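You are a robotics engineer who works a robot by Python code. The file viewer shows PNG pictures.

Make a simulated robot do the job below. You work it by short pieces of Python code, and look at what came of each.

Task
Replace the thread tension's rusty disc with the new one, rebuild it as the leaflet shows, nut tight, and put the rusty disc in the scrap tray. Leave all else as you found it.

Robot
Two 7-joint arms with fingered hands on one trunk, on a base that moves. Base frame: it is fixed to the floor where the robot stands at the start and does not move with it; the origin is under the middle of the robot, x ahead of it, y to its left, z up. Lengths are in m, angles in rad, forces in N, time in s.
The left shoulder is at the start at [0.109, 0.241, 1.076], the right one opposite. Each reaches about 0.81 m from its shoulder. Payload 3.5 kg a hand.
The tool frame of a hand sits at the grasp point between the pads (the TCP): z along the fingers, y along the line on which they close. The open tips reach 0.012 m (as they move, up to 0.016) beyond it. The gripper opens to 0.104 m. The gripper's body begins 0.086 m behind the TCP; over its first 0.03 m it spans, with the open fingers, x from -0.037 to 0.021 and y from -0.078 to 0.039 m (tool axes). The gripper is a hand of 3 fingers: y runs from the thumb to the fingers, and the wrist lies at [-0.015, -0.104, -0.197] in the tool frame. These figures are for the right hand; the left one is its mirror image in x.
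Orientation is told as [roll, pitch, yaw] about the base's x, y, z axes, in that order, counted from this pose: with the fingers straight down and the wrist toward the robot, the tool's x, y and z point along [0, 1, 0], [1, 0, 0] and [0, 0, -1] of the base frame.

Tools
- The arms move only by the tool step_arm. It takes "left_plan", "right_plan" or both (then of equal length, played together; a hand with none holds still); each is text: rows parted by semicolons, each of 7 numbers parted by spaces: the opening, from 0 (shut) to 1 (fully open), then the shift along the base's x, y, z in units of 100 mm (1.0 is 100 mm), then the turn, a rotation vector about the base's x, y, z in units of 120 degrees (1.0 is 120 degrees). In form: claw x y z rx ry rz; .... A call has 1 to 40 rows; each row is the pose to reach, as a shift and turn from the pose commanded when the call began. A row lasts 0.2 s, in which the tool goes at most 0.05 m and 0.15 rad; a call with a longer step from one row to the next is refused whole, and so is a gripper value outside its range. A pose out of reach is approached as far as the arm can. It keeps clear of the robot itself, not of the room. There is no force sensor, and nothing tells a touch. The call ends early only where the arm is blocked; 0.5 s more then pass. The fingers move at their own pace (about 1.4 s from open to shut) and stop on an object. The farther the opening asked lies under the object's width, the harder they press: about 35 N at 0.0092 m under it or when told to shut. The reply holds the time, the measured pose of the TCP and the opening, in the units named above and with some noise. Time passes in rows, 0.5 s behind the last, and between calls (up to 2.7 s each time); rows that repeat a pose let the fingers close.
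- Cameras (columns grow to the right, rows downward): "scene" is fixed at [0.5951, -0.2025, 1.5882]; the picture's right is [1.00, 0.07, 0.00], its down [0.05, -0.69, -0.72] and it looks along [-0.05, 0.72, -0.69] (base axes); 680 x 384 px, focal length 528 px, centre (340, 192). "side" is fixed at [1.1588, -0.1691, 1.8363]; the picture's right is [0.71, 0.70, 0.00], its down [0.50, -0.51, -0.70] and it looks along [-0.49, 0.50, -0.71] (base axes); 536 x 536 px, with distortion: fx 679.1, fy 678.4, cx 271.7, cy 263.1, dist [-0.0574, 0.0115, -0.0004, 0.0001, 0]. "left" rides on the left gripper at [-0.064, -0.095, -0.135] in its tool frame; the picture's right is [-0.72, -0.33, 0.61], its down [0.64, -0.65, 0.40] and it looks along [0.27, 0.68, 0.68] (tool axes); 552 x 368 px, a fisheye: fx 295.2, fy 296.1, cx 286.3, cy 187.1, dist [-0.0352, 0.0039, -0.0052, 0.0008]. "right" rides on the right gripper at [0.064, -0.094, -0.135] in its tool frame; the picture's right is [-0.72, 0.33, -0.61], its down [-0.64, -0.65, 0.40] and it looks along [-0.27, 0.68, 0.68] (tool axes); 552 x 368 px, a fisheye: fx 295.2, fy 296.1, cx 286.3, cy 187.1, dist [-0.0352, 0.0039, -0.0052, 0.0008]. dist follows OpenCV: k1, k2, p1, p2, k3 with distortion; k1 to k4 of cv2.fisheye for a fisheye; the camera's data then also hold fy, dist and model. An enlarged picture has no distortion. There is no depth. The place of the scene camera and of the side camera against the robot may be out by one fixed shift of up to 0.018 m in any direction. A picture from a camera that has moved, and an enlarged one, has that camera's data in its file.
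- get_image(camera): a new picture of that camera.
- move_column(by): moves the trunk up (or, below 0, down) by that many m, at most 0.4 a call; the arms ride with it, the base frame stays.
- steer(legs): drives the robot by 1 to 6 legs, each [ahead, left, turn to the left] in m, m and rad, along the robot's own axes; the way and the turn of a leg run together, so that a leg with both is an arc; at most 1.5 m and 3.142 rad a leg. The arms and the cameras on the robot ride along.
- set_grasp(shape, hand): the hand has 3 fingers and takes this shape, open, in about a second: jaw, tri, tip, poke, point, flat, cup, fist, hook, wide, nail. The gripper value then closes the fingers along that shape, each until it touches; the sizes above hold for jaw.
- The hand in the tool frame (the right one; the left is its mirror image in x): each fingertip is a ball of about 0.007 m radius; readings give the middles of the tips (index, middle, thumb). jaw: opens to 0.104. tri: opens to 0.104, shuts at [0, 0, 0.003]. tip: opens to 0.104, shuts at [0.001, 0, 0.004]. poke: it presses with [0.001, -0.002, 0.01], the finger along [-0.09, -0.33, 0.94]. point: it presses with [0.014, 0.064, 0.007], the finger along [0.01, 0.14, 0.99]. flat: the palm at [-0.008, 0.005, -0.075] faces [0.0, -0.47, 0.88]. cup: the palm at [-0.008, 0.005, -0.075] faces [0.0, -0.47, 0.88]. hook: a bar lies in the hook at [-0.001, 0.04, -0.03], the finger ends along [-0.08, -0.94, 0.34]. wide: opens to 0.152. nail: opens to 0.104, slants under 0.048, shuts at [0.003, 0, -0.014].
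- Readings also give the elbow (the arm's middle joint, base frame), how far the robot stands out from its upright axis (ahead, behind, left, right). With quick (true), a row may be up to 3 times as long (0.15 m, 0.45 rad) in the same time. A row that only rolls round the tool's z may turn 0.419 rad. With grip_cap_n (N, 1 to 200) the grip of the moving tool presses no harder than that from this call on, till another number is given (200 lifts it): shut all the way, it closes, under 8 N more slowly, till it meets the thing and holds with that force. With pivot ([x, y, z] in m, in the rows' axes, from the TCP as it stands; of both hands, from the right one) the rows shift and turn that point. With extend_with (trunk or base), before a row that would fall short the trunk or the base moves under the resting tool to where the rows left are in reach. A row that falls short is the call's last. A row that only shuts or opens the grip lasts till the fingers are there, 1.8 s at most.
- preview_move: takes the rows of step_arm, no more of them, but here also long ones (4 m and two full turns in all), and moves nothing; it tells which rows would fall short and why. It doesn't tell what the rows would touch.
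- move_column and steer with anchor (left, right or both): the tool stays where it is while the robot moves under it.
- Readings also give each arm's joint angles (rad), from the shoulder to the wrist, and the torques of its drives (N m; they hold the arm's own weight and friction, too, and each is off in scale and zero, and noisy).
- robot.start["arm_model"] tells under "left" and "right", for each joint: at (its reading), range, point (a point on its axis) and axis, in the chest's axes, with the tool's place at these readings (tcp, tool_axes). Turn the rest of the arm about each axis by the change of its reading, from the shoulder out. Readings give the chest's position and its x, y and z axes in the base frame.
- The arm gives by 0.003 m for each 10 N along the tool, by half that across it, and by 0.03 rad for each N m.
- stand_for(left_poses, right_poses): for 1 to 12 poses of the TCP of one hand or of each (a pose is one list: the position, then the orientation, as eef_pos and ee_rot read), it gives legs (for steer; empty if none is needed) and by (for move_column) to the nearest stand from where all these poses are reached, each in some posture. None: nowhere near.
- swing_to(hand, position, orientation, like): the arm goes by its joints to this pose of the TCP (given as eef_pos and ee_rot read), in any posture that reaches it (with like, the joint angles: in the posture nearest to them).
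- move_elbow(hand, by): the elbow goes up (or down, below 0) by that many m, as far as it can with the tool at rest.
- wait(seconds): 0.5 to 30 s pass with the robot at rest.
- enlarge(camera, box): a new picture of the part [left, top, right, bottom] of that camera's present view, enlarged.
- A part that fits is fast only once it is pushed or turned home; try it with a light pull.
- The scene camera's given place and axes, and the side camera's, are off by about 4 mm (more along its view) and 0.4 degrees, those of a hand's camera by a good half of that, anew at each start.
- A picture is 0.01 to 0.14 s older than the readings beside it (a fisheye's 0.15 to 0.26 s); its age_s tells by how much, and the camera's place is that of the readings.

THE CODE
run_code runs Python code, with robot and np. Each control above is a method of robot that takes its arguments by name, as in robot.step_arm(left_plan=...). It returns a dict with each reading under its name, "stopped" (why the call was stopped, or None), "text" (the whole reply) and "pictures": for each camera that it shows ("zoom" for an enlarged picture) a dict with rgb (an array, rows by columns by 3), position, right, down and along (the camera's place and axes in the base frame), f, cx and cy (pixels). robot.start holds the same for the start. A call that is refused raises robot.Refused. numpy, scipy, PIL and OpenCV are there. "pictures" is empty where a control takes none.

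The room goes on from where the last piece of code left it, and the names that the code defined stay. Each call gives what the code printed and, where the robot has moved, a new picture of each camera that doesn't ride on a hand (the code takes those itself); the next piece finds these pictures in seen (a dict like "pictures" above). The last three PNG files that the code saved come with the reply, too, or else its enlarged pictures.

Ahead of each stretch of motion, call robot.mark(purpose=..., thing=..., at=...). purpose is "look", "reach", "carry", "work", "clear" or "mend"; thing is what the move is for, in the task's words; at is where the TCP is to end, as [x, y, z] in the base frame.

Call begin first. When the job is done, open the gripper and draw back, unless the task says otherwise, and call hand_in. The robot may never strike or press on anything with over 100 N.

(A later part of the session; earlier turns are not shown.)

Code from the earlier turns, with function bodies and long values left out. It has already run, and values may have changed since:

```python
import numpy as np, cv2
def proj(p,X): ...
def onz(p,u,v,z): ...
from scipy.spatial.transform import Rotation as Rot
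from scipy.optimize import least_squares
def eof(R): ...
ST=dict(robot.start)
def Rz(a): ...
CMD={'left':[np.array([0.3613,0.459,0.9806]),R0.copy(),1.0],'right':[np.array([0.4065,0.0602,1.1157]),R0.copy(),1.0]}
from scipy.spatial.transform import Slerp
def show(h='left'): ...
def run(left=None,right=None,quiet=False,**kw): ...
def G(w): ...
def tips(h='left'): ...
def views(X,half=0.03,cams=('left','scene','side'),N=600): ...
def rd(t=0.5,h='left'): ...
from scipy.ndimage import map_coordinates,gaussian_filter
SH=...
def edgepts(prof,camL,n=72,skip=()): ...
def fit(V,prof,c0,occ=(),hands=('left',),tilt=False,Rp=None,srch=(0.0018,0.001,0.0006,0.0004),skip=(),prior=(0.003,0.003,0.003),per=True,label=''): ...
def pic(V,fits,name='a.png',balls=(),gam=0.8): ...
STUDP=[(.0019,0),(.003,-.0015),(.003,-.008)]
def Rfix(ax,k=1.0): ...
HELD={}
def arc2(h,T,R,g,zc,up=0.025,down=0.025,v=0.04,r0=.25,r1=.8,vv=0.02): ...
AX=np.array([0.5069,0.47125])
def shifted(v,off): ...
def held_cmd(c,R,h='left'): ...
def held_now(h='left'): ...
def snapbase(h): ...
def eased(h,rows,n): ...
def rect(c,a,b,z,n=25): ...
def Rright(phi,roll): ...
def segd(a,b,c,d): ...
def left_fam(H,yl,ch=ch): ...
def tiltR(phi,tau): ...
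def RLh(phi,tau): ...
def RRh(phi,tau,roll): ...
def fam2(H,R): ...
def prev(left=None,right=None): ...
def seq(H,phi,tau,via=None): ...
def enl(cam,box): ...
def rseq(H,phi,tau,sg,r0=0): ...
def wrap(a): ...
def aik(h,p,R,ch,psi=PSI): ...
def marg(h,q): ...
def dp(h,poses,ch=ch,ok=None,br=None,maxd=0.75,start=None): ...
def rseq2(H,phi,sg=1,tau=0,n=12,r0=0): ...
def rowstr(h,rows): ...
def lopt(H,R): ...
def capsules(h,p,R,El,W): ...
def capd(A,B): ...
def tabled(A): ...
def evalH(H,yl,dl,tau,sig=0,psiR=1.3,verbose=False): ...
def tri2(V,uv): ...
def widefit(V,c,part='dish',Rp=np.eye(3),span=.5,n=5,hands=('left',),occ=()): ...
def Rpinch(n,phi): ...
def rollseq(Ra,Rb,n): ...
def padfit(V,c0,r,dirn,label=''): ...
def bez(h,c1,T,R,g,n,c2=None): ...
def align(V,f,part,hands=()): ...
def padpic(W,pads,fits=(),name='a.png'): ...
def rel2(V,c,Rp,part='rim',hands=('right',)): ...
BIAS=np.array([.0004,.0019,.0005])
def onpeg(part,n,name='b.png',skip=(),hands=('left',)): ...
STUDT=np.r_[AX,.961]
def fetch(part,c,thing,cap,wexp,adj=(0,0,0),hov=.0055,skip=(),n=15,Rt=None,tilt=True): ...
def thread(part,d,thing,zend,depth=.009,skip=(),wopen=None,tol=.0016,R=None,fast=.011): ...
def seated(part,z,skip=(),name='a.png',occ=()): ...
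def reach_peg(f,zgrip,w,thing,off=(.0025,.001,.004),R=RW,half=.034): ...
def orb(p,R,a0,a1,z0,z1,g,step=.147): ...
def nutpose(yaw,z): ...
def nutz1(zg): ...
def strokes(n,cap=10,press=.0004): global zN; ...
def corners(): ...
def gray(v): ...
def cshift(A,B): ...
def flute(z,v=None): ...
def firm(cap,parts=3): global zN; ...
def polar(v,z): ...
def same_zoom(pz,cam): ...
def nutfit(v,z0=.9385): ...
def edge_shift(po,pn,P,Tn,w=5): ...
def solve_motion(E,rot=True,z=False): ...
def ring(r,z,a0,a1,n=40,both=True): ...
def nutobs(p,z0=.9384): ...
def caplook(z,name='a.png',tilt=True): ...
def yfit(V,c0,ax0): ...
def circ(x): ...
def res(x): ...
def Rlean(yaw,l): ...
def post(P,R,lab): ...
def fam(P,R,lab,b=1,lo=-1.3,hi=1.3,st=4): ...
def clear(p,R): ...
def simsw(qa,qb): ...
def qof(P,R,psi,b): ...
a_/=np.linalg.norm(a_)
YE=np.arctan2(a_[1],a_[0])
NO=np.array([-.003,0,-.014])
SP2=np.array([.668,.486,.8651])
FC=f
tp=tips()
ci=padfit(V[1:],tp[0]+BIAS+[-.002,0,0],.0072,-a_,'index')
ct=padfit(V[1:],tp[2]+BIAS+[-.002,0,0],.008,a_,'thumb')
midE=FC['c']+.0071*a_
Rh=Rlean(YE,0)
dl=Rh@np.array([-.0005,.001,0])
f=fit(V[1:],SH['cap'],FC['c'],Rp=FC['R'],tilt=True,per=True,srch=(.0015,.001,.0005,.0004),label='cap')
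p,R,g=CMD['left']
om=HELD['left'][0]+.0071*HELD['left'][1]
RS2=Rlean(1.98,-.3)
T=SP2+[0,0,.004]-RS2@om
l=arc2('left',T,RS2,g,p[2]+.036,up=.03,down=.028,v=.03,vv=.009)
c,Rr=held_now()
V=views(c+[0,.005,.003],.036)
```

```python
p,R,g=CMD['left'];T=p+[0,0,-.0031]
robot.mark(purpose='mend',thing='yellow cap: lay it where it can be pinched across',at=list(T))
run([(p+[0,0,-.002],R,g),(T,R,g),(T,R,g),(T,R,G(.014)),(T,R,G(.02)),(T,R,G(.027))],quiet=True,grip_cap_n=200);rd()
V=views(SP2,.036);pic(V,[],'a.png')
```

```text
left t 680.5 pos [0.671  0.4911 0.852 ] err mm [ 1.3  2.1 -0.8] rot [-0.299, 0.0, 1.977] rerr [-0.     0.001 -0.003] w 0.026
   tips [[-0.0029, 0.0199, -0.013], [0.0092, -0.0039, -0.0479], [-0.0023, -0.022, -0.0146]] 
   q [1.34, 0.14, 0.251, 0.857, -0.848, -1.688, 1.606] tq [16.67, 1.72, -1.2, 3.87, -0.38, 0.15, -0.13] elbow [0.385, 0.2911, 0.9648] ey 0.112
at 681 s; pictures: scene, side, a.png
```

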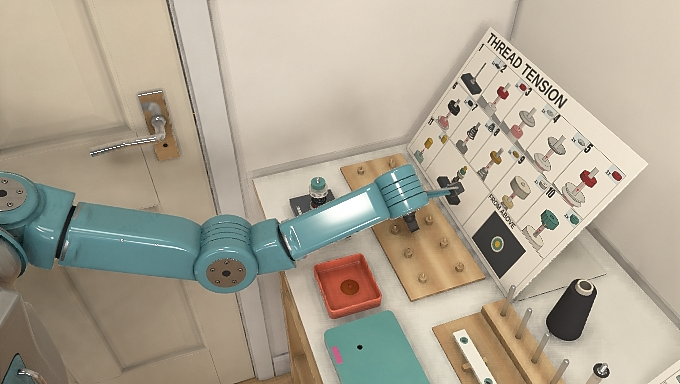

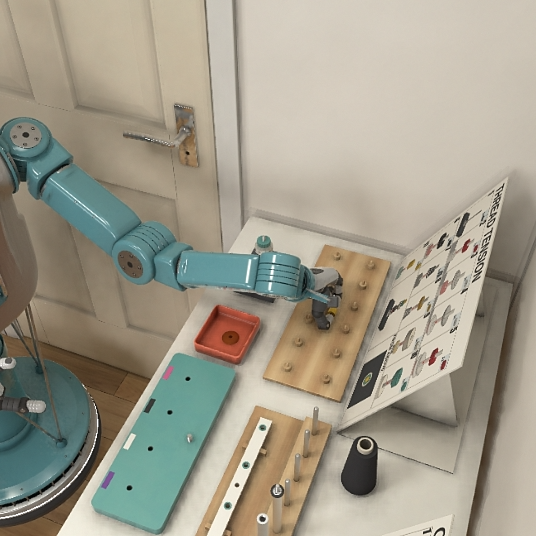

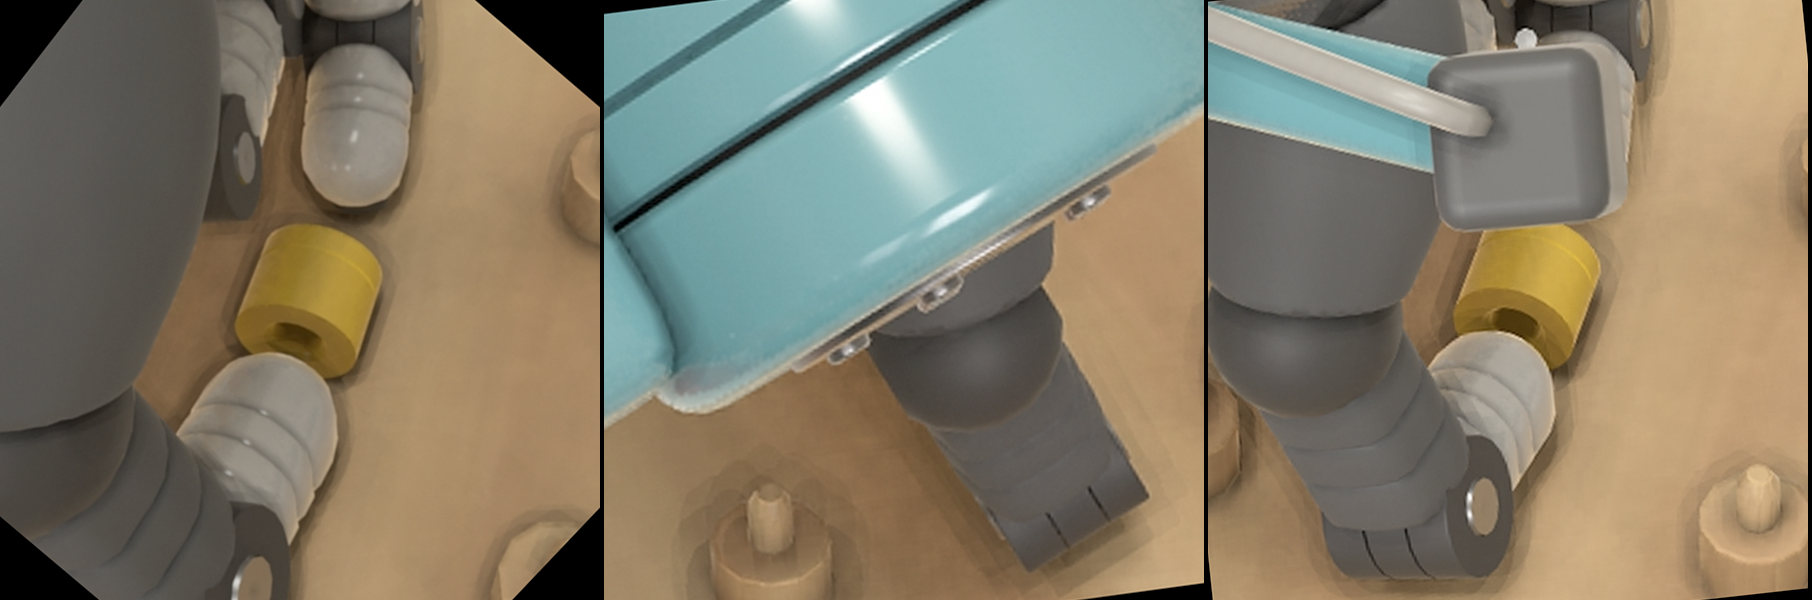

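```python
best=None
for yw in(1.7,1.85,2.0):
    a=np.array([np.cos(yw),np.sin(yw),0]);Rp=Rz(yw)@Rot.from_rotvec([0,np.pi/2,0]).as_matrix()
    c=onz(V[2],305,329,0.8651)
    f=fit(V[2:],SH['cap'],c,Rp=Rp,tilt=True,per=False,hands=('left',),srch=(.001,.0005,.0004),prior=(.003,.003,.00005),label='cap')
    if best is None or abs(f['R'][2,2])<abs(best['R'][2,2]): best=f
FC=best;pic(V,[FC],'b.png')
a_=FC['R'][:,2].copy();a_[2]=0;a_/=np.linalg.norm(a_);YP=np.arctan2(-a_[0],a_[1]);RP=Rlean(YP,0);mid=FC['c']+.0058*a_;print(YP,mid)
assert 0<YP<.6
B2=np.array([-.001,.0025,.0003]);T=mid+[0,0,.012]-RP@NO-B2;p,R,g=CMD['left']
sl=Slerp([0,1],Rot.from_matrix(np.array([R,RP])));q0=p+R@NO;q1=T+RP@NO;l=[]
for s,z in[(0,.004),(0,.012),(.02,.022)]+[(s,.028) for s in np.linspace(.085,.92,12)]+[(.98,.024),(1,.017),(1,q1[2]-q0[2])]:
    Rs=sl(s).as_matrix();l.append((np.r_[(q0+(q1-q0)*s)[:2],q0[2]+z]-Rs@NO,Rs,g))
print(prev(l));robot.mark(purpose='reach',thing='yellow cap',at=list(T));run(l,quiet=True);rd()
V=views(mid+[0,0,.006],.036)
f=fit(V[1:],SH['cap'],FC['c'],Rp=FC['R'],tilt=True,per=True,srch=(.0015,.001,.0005,.0004),label='cap');FC=f
pic(V,[FC],'a.png',balls=[t+B2 for t in tips()[::2]])
```

```text
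cap c [671.6 482.5 865.1] axis [-0.233  0.968 -0.097] inl 64% 
cap c [671.32 482.65 865.1 ] axis [-0.351  0.936  0.023] inl 95% 
cap c [671.33 482.66 865.1 ] axis [-0.353  0.935  0.024] inl 95% 
0.358773861355952 [0.6693 0.4881 0.8651]
every row is in reach
left t 687.7 pos [0.6691 0.4888 0.8636] err mm [-0.1  0.4  0.8] rot [-0.001, 0.001, 0.361] rerr [-0.001  0.001  0.002] w 0.026
   tips [[-0.0029, 0.0199, -0.013], [0.0092, -0.0039, -0.0479], [-0.0023, -0.022, -0.0146]] 
   q [1.164, 0.372, 0.274, 1.208, 0.059, -1.529, -0.079] tq [14.75, 3.81, 0.22, 4.27, 0.2, 0.38, -0.09] elbow [0.3469, 0.3574, 0.9265] ey 0.188
cap c [671.25 482.61 865.1 ] axis [-0.358  0.934  0.008] inl 99%  scene(-0.00,0.00|100% 78) side(-0.00,-0.00|98% 78)
at 688 s; pictures: scene, side, b.png, a.png
```

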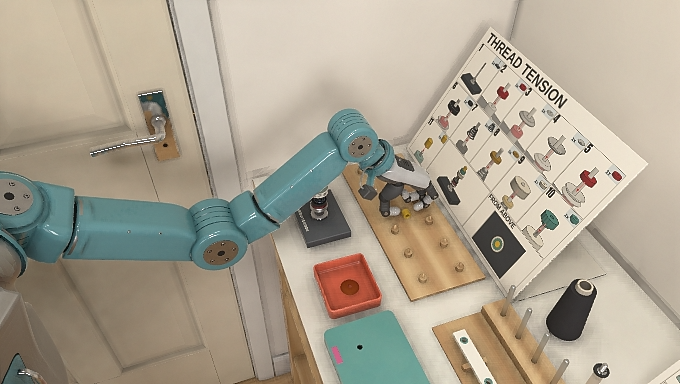

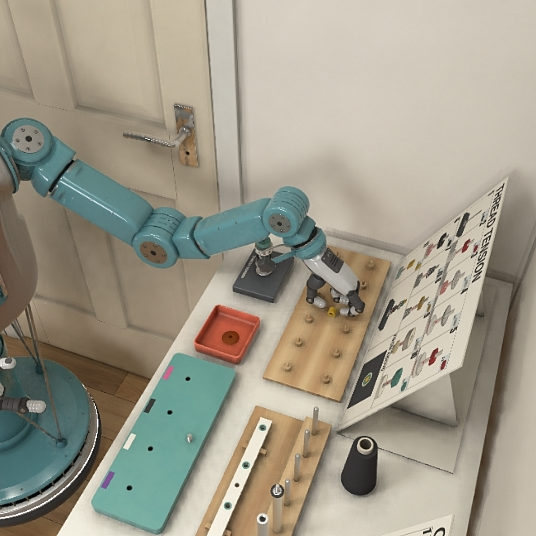

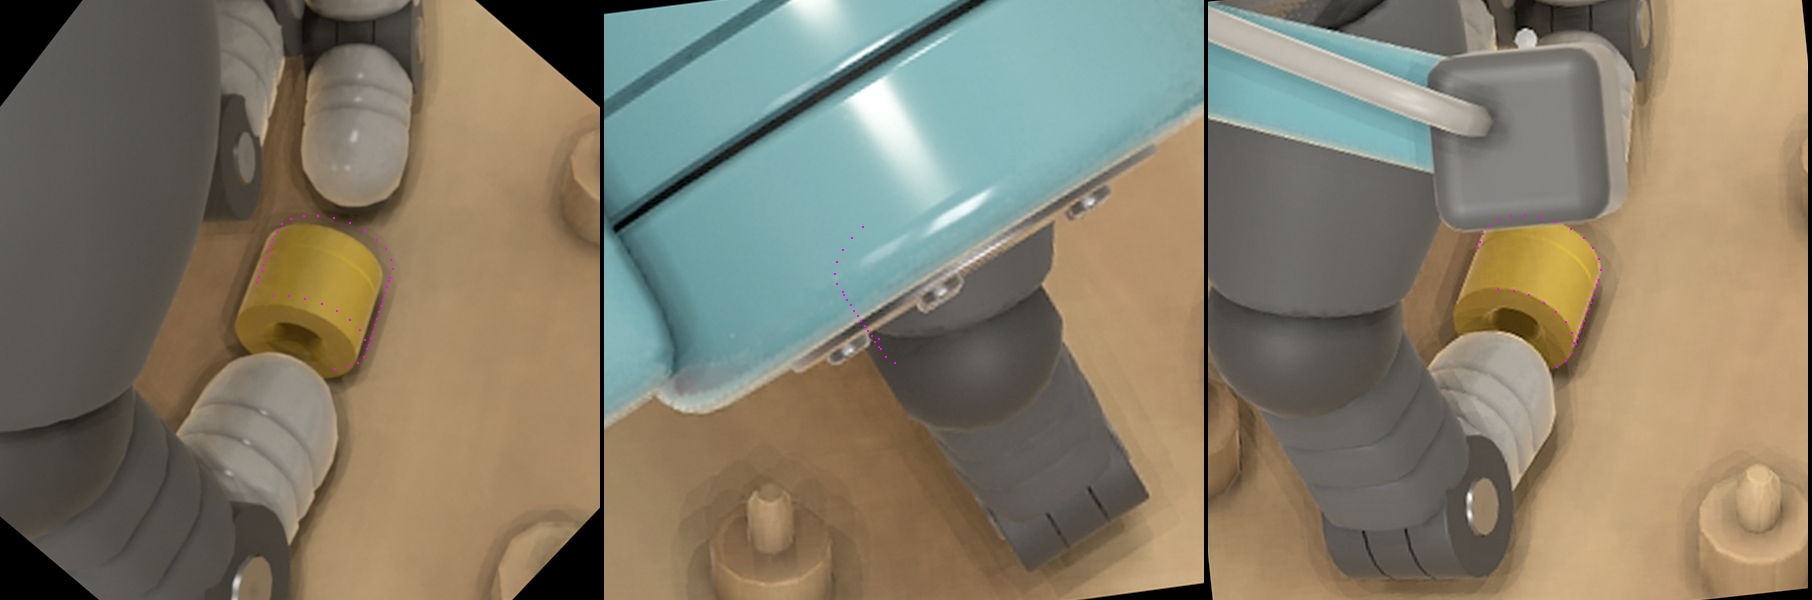

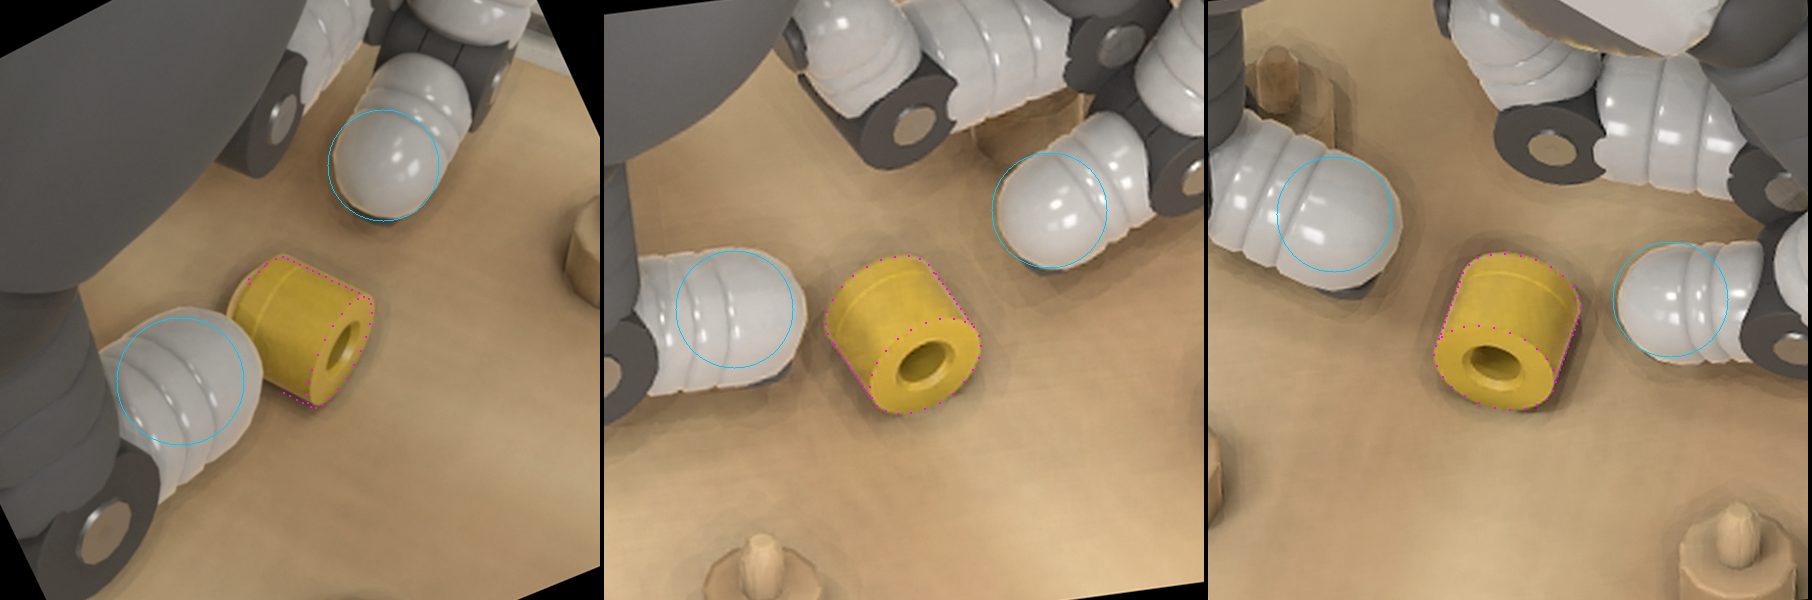

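```python
a_=FC['R'][:,2].copy();a_[2]=0;a_/=np.linalg.norm(a_);mid=FC['c']+.0063*a_;p,R,g=CMD['left'];yv=R[:,1]
tp=tips();ci=padfit(V[1:],tp[0]+B2,.0072,-yv,'index');ct=padfit(V[1:],tp[2]+B2+[.001,0,0],.008,yv,'thumb')
padpic(V[1:],[(ci,.0072),(ct,.008)],[FC])
Rh=Rlean(np.arctan2(-a_[0],a_[1]),0);di=Rh.T@(ci-mid);dt=Rh.T@(ct-mid);print(np.round(di*1e3,1),np.round(dt*1e3,1),np.arctan2(-a_[0],a_[1]))
RS=Rlean(.36,np.pi/2)
TS=STUDT+[0,0,.006+.0063]-RS@NO
print(prev([(p+[0,0,.03],R,g),(np.array([.58,.48,1.02]),Rlean(.36,.9),g),(TS+[0,0,.02],RS,g),(TS,RS,g),(TS-[0,0,.016],RS,g)]))
print(STUDP)
```

```text
index [688.73 496.15 876.35]
thumb [648.89 480.89 878.02]
[  0.1  21.2 -11.3] [  0.1 -21.5 -12.9] 0.3658629407329471
every row is in reach
[(0.0019, 0), (0.003, -0.0015), (0.003, -0.008)]
at 690 s; pictures: scene, side, a.png
```

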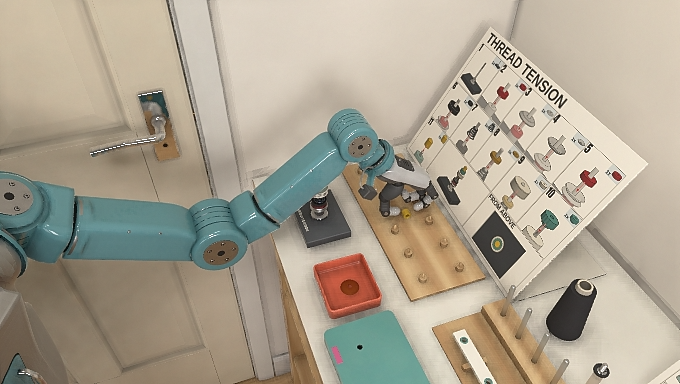

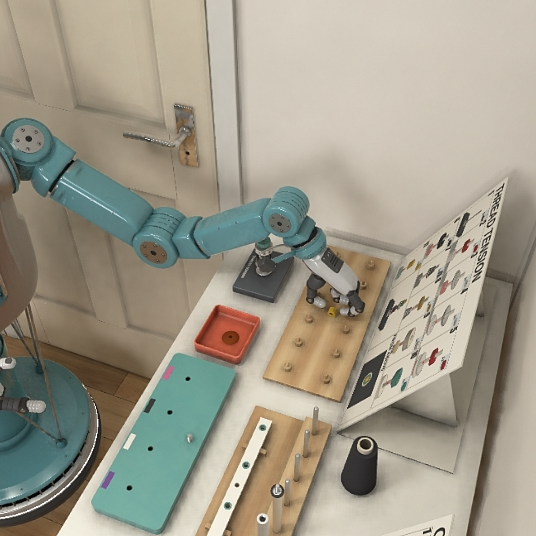

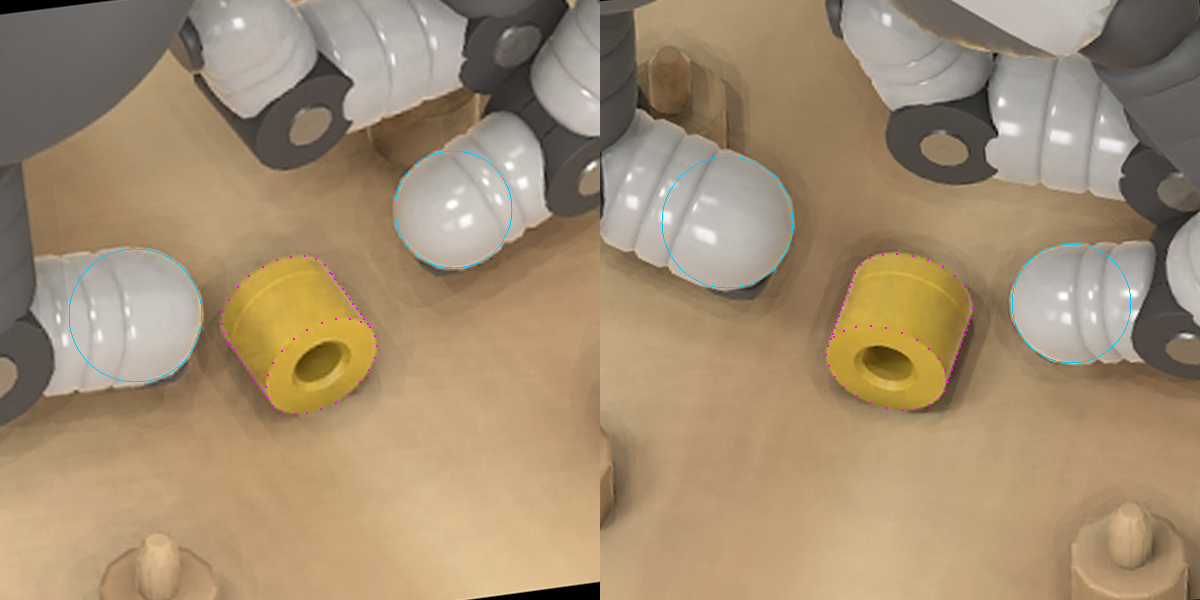

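```python
p,R,g=CMD['left'];dl=Rh@np.array([0,.0003,0]);T=p+dl+[0,0,-.0117]
robot.mark(purpose='reach',thing='yellow cap',at=list(T))
run([(p+dl+[0,0,-z],R,g) for z in(.003,.0075,.0105,.0117)]+[(T,R,G(.0105))],quiet=True,grip_cap_n=4);show()
V=views(mid+[0,0,.002],.026,('scene','side'))
f=fit(V,SH['cap'],FC['c'],Rp=FC['R'],tilt=True,per=True,hands=(),srch=(.0015,.001,.0005,.0004),label='cap');FC=f
ci=padfit(V,mid+yv*.0135+[0,0,.0005],.0072,np.array([0,0,1.]),'index');ct=padfit(V,mid-yv*.0143+[0,0,.0015],.008,np.array([0,0,1.]),'thumb')
padpic(V,[(ci,.0072),(ct,.008)],[f]);print(np.round(Rh.T@(ci-f['c'])*1e3,1),np.round(Rh.T@(ct-f['c'])*1e3,1));held_cmd(f['c'],f['R'])
```

```text
left t 693.0 pos [0.67   0.488  0.8514] err mm [ 0.5 -0.5  0.3] rot [-0.001, 0.002, 0.362] rerr [-0.002  0.002  0.003] w 0.0117
   tips [[-0.003, 0.0116, -0.0132], [0.0075, -0.004, -0.0519], [-0.0023, -0.0142, -0.0159]] 
   q [1.138, 0.367, 0.279, 1.206, 0.061, -1.504, -0.077] tq [14.21, 4.07, 0.27, 3.78, 0.2, 0.32, -0.07] elbow [0.3414, 0.3561, 0.9192] ey 0.189
cap c [670.52 482.43 865.39] axis [-0.323  0.946  0.005] inl 92%  scene(0.00,-0.00|96% 76) side(0.01,-0.00|89% 78)
index [681.48 491.81 865.64]
thumb [655.52 483.25 866.81]
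[ 4.8 13.6 -0.2] [  6.1 -13.7  -1.4]
  in tool [ -6.03  -1.19 -14.29] [ 1.     0.03  -0.005]
at 693 s; pictures: scene, side, a.png
```

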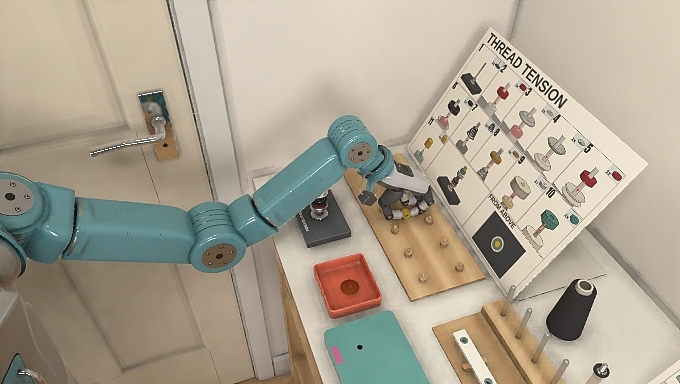

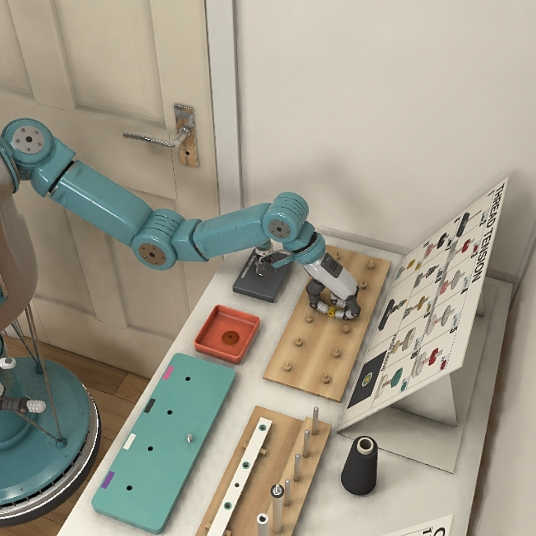

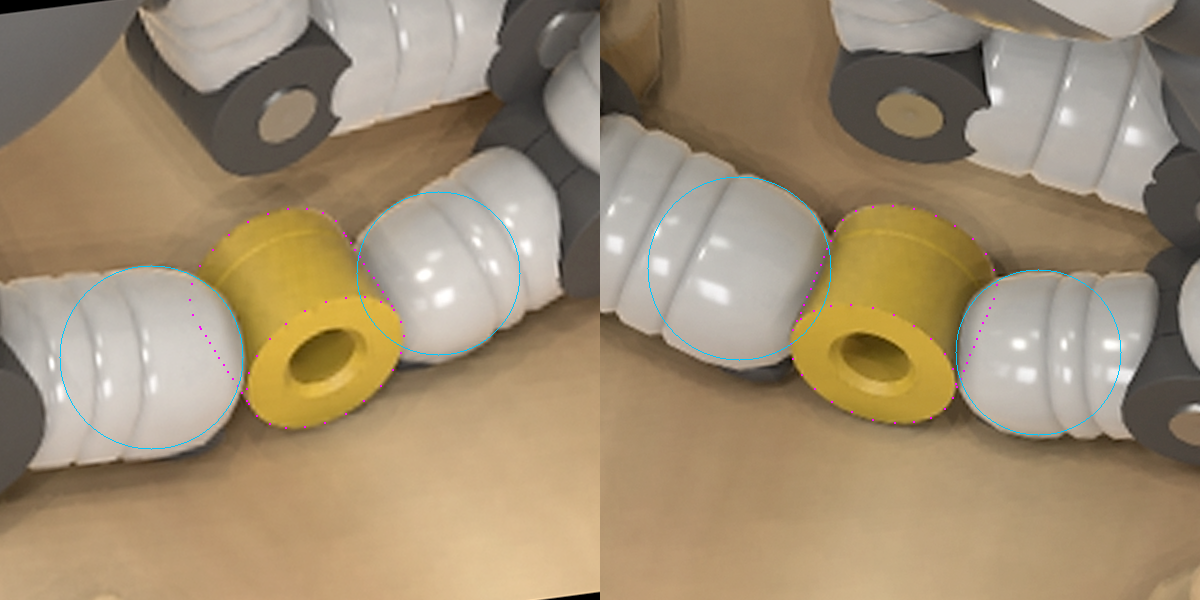

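```python
p,R,g=CMD['left'];oc=np.array([-.0085,-.001,-.0143]);ac=HELD['left'][1]
RS=Rlean(.36,np.pi/2);RS=Rfix(RS@ac)@RS;print(np.round(RS@ac,3))
TS=STUDT+[0,0,.007]-RS@oc-[-.001,.002,0]
robot.mark(purpose='carry',thing='yellow cap onto the stud',at=list(TS))
run([(p+[0,0,z],R,g) for z in(.003,.008)],quiet=True)
c,Rr=held_now();V=views(c+.006*a_,.026,('scene','side'));f=fit(V,SH['cap'],c,Rp=FC['R'],tilt=True,per=False,hands=(),srch=(.002,.001,.0005,.0004),label='lifted');pic(V,[f],'b.png');print(np.round(R.T@(f['c']-c)*1e3,2),ST['left_width'])
if np.linalg.norm(f['c']-c)<.0018 and f['R'][:,2]@(R@ac)>.995:
    p,R,g=CMD['left'];q0=p+R@oc;q1=TS+RS@oc;sl=Slerp([0,1],Rot.from_matrix(np.array([R,RS])))
    c1=q0+[0,0,.16];c2=q1+[.005,0,.085];ts=np.linspace(0,1,201)
    P=np.array([(1-t)**3*q0+3*t*(1-t)**2*c1+3*t*t*(1-t)*c2+t**3*q1 for t in ts]);s=np.r_[0,np.cumsum(np.linalg.norm(np.diff(P,axis=0),axis=1))];s/=s[-1]
    n=22;u=np.arange(1,n+1)/n;u=u-.7*np.sin(2*np.pi*u)/(2*np.pi);l=[]
    for x in u:
        w=np.clip((x-.1)/.83,0,1);w=.5*w+.5*w*w*(3-2*w);Rx_=sl(w).as_matrix();l.append((np.array([np.interp(x,s,P[:,k]) for k in range(3)])-Rx_@oc,Rx_,g))
    cam=np.array([x[0]+x[1]@[-.064,-.095,-.135] for x in l]);print('cam',np.round(cam[::3],3),max(np.linalg.norm(Rot.from_matrix(b[1]@a[1].T).as_rotvec()) for a,b in zip(l,l[1:])))
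    run(l,quiet=True);rd()
    HELD['left']=(RS.T@(STUDT+[0,0,.007]-TS),ac);c,Rr=held_now()
    V=views(STUDT+[0,0,.008],.03)
    pic(V,[dict(c=c,R=Rr,prof=SH['cap'],occ=[],balls=[]),dict(c=STUDT,R=np.eye(3),prof=STUDP,occ=[],balls=[])],'a.png')
```

```text
[0. 0. 1.]
lifted c [670.96 481.89 873.44] axis [-0.342  0.94   0.009] inl 95% 
[-0.66  0.23 -0.05] 0.0115
cam [[0.603 0.395 0.998]
 [0.602 0.395 1.017]
 [0.6   0.378 1.045]
 [0.585 0.339 1.055]
 [0.538 0.316 1.02 ]
 [0.486 0.319 0.964]
 [0.467 0.324 0.925]
 [0.464 0.323 0.91 ]] 0.18057705351005904
Traceback (most recent call last):
  File "code195", line 15, in <module>
    run(l,quiet=True);rd()
    ~~~^^^^^^^^^^^^^^
  File "code14", line 25, in run
    r=robot.step_arm(**a,**kw);ST.update(r)
Refused: row 10 steps farther than a row can; nothing moved
at 696 s; pictures: scene, side, b.png
```

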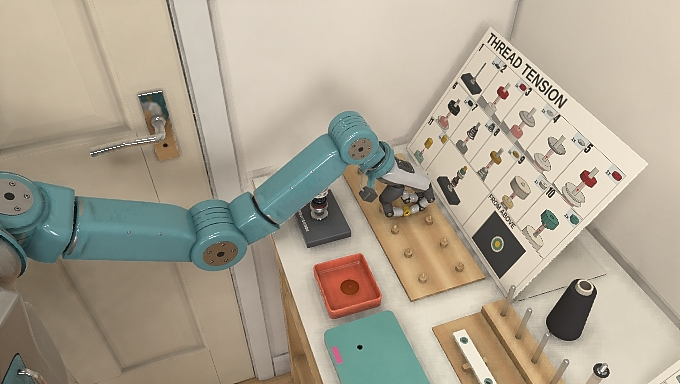

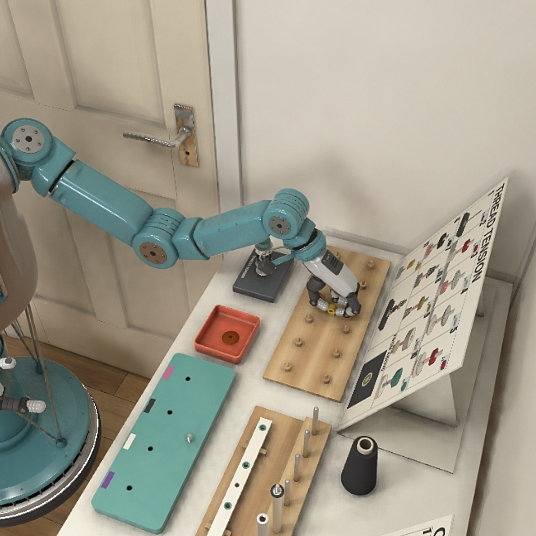

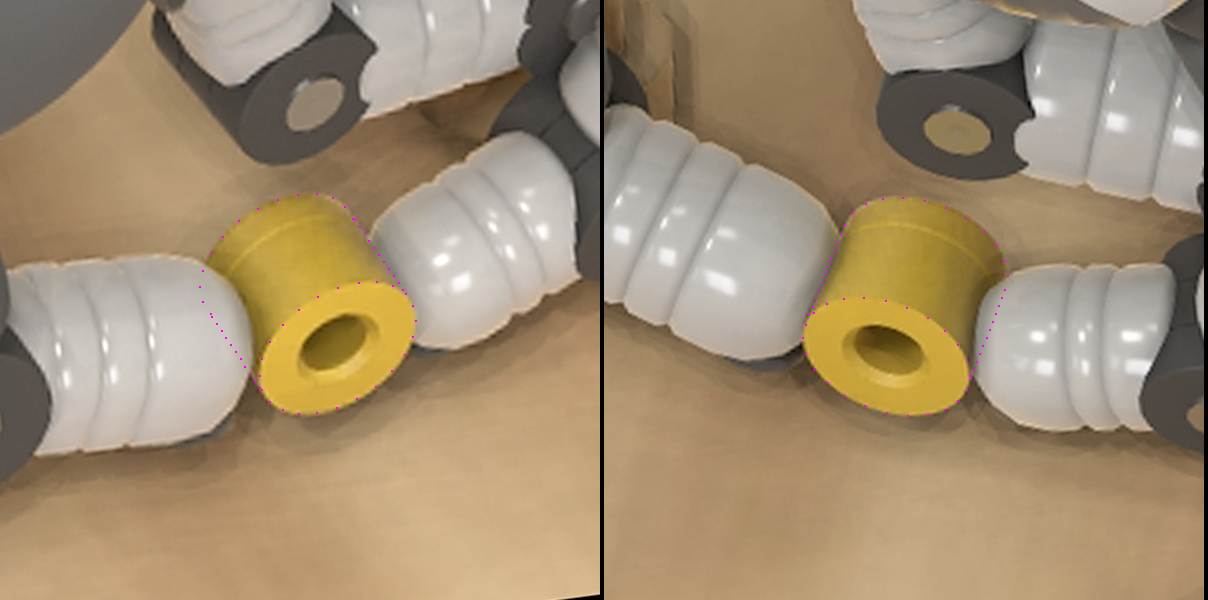

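```python
ac=R.T@f['R'][:,2];RS=Rlean(.36,np.pi/2);RS=Rfix(RS@ac)@RS;oc=np.array([-.009,-.001,-.0143]);TS=STUDT+[0,0,.007]-RS@oc-[-.001,.002,0]
p,R,g=CMD['left'];q0=p+R@oc;q1=TS+RS@oc;sl=Slerp([0,1],Rot.from_matrix(np.array([R,RS])))
c1=q0+[0,0,.16];c2=q1+[.005,0,.085]
P=np.array([(1-t)**3*q0+3*t*(1-t)**2*c1+3*t*t*(1-t)*c2+t**3*q1 for t in ts]);s=np.r_[0,np.cumsum(np.linalg.norm(np.diff(P,axis=0),axis=1))];s/=s[-1]
n=23;u=np.arange(1,n+1)/n;u=u-.65*np.sin(2*np.pi*u)/(2*np.pi);l=[]
for x in u:
    w=np.clip((x-.05)/.91,0,1);Rx_=sl(w).as_matrix();l.append((np.array([np.interp(x,s,P[:,k]) for k in range(3)])-Rx_@oc,Rx_,g))
print(max(np.linalg.norm(Rot.from_matrix(b[1]@a[1].T).as_rotvec()) for a,b in zip(l,l[1:])))
robot.mark(purpose='carry',thing='yellow cap onto the stud',at=list(TS))
run(l,quiet=True);rd()
HELD['left']=(RS.T@(STUDT+[0,0,.007]-TS),ac);c,Rr=held_now()
V=views(STUDT+[0,0,.008],.03)
pic(V,[dict(c=c,R=Rr,prof=SH['cap'],occ=[],balls=[]),dict(c=STUDT,R=np.eye(3),prof=STUDP,occ=[],balls=[])],'a.png')
```

```text
0.12296179399904227
left t 701.5 pos [0.502  0.4835 0.9771] err mm [-1.7  0.5  0.2] rot [1.561, -0.009, 0.36] rerr [-0.001  0.001 -0.   ] w 0.0104
   tips [[-0.0025, 0.0102, -0.0134], [0.0083, -0.0035, -0.0486], [-0.0019, -0.0154, -0.0151]] 
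   q [0.724, 0.424, -0.267, 1.943, -1.052, -1.737, -0.658] tq [10.76, 4.02, 2.66, 2.72, -0.57, 0.41, -0.07] elbow [0.2567, 0.3594, 0.8423] ey 0.226
at 702 s; pictures: scene, side, a.png
```

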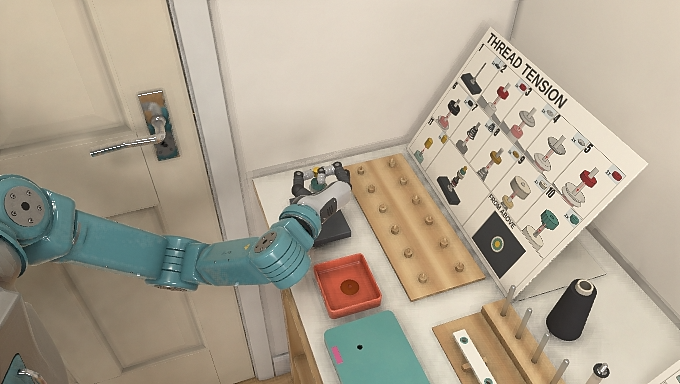

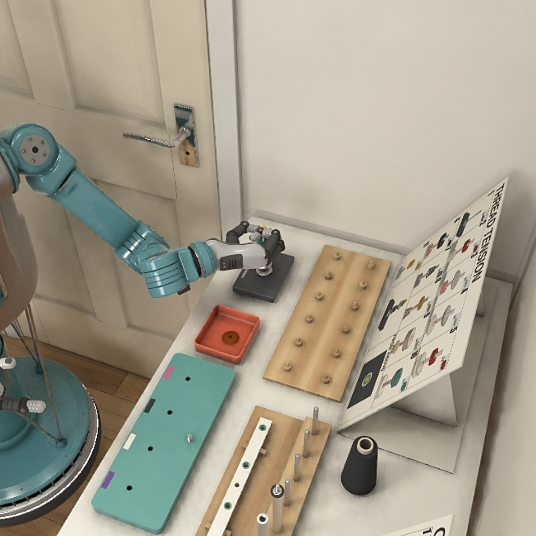

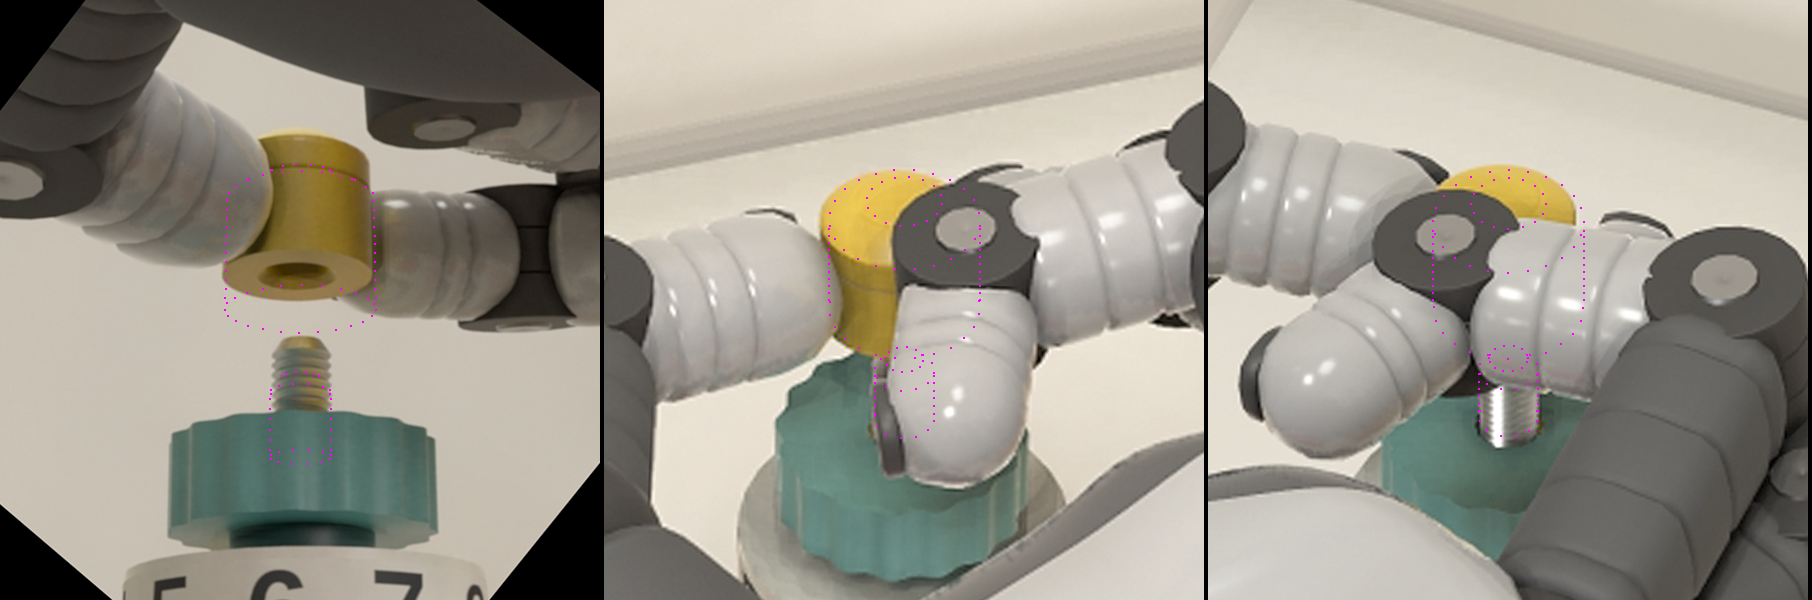

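```python
def yel(v):
    if 'Y' not in v:
        a=gaussian_filter(v['rgb'].astype(float),(1.2,1.2,0));v['Y']=(.5*(a[...,0]+a[...,1])-a[...,2])/(a.max(2)+15)*(a[...,0]>a[...,1]*.98)
    return v['Y']
def capfit(V,c,R,tilt=True,lab='',hoff=True):
    "silhouette of the yellow cap; the hand view gets a free 2-D shift"
    c=np.array(c,float);x=np.zeros(7);prof=SH['cap']
    for s in(.004,.002,.001,.0006,.0004):
        Rr=Rot.from_rotvec([x[3],x[4],0]).as_matrix()@R;E=[]
        for v in V:
            hv=v['cam']=='left';cc=c+x[:3]+(x[5]*v['right']+x[6]*v['down'] if hv else 0)
            if s>.003 and not hv: continue
            P,Tn=edgepts(prof,Rr.T@(v['position']-cc));W=cc+P@Rr.T;u=proj(v,W);t=proj(v,W+1e-4*Tn@Rr.T)-u;t/=np.linalg.norm(t,axis=1)[:,None];nn=np.c_[-t[:,1],t[:,0]]
            nn*=np.sign(((u-proj(v,cc+.006*Rr[:,2])[0])*nn).sum(1))[:,None]
            hull=cv2.convexHull(u.astype(np.float32));on=np.array([cv2.pointPolygonTest(hull,(float(a),float(b)),True)<1.5 for a,b in u]);P,u,nn=P[on],u[on],nn[on]
            k=v['f']/np.linalg.norm(cc-v['position']);o=np.arange(-s*k-4,s*k+4.01,.5);Q=u[:,None]+o[None,:,None]*nn[:,None]
            pr=map_coordinates(yel(v),[Q[...,1],Q[...,0]],order=1,mode='nearest');gq=-np.gradient(pr,axis=1);j=gq.argmax(1);ii=np.arange(len(j))
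            ok=(j>5)&(j<len(o)-6)&(pr[ii,np.clip(j-6,0,None)]-pr[ii,np.clip(j+6,0,len(o)-1)]>.15)
            E.append((v,P[ok],(u+o[j][:,None]*nn)[ok],nn[ok],k,hv))
        def rs(x):
            Rr=Rot.from_rotvec([x[3],x[4],0]).as_matrix()@R
            return np.concatenate([((proj(v,c+x[:3]+(x[5]*v['right']+x[6]*v['down'] if hv else 0)+P@Rr.T)-q)*nn).sum(1)/k/max(.00012,s*.2) for v,P,q,nn,k,hv in E if len(P)]+[x[:3]/(.003 if s<.003 else 1e-5),x[3:5]/(.05 if tilt and s<.0015 else 1e-5),x[5:]/.01])
        x=least_squares(rs,x,loss='cauchy',x_scale=[1e-3]*3+[.05]*2+[1e-3]*2).x
    r=rs(x)[:-7];f=dict(c=c+x[:3],R=Rot.from_rotvec([x[3],x[4],0]).as_matrix()@R,prof=prof,occ=[],balls=[],ho=x[5:])
    print(lab,'cap-AX mm',np.round((f['c']-np.r_[AX,0])*1e3,2),'axis',np.round(f['R'][:,2],3),'hand off',np.round(x[5:]*1e3,2),'n',[len(e[1]) for e in E],'inl %d%%'%(100*(np.abs(r)<1.5).mean()));return f
def symx(v,y0,y1,x0,w,rng=25):
    g=gaussian_filter(v['rgb'].astype(float),(1,1,0))[y0:y1];e=np.abs(np.gradient(g,axis=1)).sum(2).mean(0);xs=np.arange(len(e));best=[]
    for cx in np.arange(x0-rng,x0+rng,.25):
        d=np.arange(w[0],w[1],.5);best.append(((np.interp(cx-d,xs,e)*np.interp(cx+d,xs,e)).sum(),cx))
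    return max(best)[1]
def handlat(v,f):
    "cap minus stud along the hand view's right, mm"
    k=v['f']/np.linalg.norm(STUDT-v['position']);sh=f['ho'][0]*v['right']+f['ho'][1]*v['down'];ut=proj(v,STUDT+sh)[0];un=proj(v,np.r_[AX,.9425]+sh)[0];ud=proj(v,np.r_[AX,.9335]+sh)[0]
    xs=symx(v,int(ut[1]+.0015*k),int(ut[1]+.006*k),ut[0],(.0022*k,.0036*k));xn=symx(v,int(un[1]-.003*k),int(un[1]+.002*k),un[0],(.0125*k,.0145*k))
    uc=proj(v,f['c']+sh)[0];print('  hand view: cap x %.1f stud x %.1f nut x %.1f  -> cap-stud %.2f cap-nut %.2f mm; fixed cams say %.2f'%(uc[0],xs,xn,(uc[0]-xs)/k*1e3,(uc[0]-xn)/k*1e3,1e3*(f['c']-STUDT)@v['right']));return (uc[0]-xs)/k,(uc[0]-xn)/k
def cappic(V,f,name='a.png'):
    pic([shifted(V[0],tuple(f['ho']))]+V[1:] if V[0]['cam']=='left' else V,[f,dict(c=STUDT,R=np.eye(3),prof=STUDP,occ=[],balls=[])],name)
f=capfit(V,c,Rr);handlat(V[0],f);cappic(V,f)
```

```text
cap-AX mm [ -1.    -0.51 968.24] axis [0.026 0.013 1.   ] hand off [ 0.11 -2.95] n [39, 22, 16] inl 79%
  hand view: cap x 292.4 stud x 301.1 nut x 302.4  -> cap-stud -0.86 cap-nut -0.99 mm; fixed cams say -0.82
at 702 s; pictures: a.png
```

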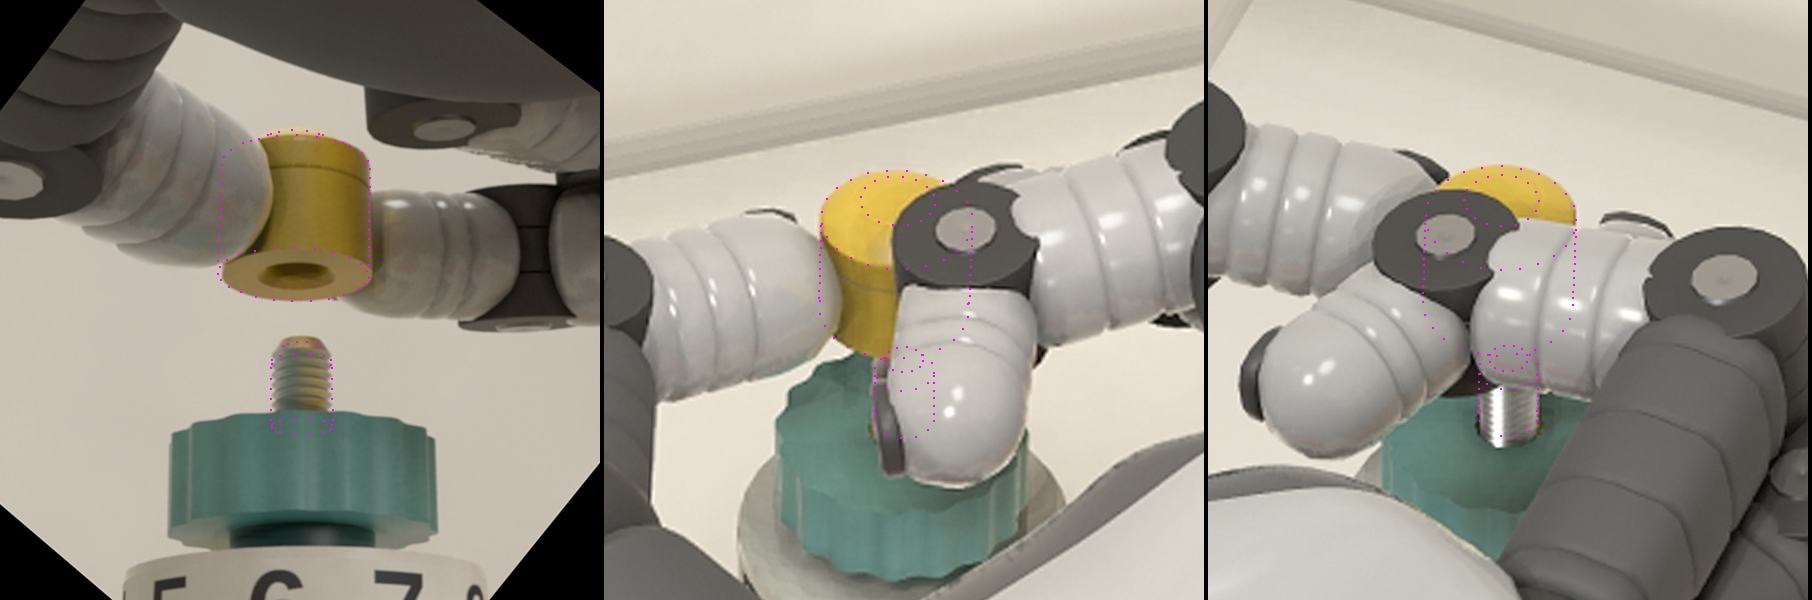

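```python
p,R,g=CMD['left'];dl=np.array([.00075,.00055,0]);T=p+dl+[0,0,-.0059]
robot.mark(purpose='carry',thing='yellow cap onto the stud',at=list(T))
run([(p+dl+[0,0,-z],R,g) for z in(.0018,.0043,.0059)],quiet=True);rd()
V=views(STUDT+[0,0,.005],.03);f=capfit(V,np.r_[AX,.9622],np.eye(3),tilt=False);handlat(V[0],f);cappic(V,f)
```

```text
left t 703.9 pos [0.5044 0.4843 0.9711] err mm [-0.   0.7  0.1] rot [1.561, -0.009, 0.36] rerr [-0.001  0.001 -0.   ] w 0.0104
   tips [[-0.0025, 0.0102, -0.0134], [0.0083, -0.0035, -0.0486], [-0.0019, -0.0154, -0.0151]] 
   q [0.714, 0.421, -0.269, 1.93, -1.056, -1.73, -0.639] tq [10.9, 3.29, 2.8, 3.11, -0.55, 0.36, -0.09] elbow [0.2586, 0.3564, 0.8353] ey 0.223
 cap-AX mm [  0.32  -0.07 961.91] axis [0. 0. 1.] hand off [ 1.24 -2.89] n [33, 22, 15] inl 62%
  hand view: cap x 315.3 stud x 312.8 nut x 314.6  -> cap-stud 0.25 cap-nut 0.07 mm; fixed cams say 0.33
at 705 s; pictures: scene, side, a.png
```

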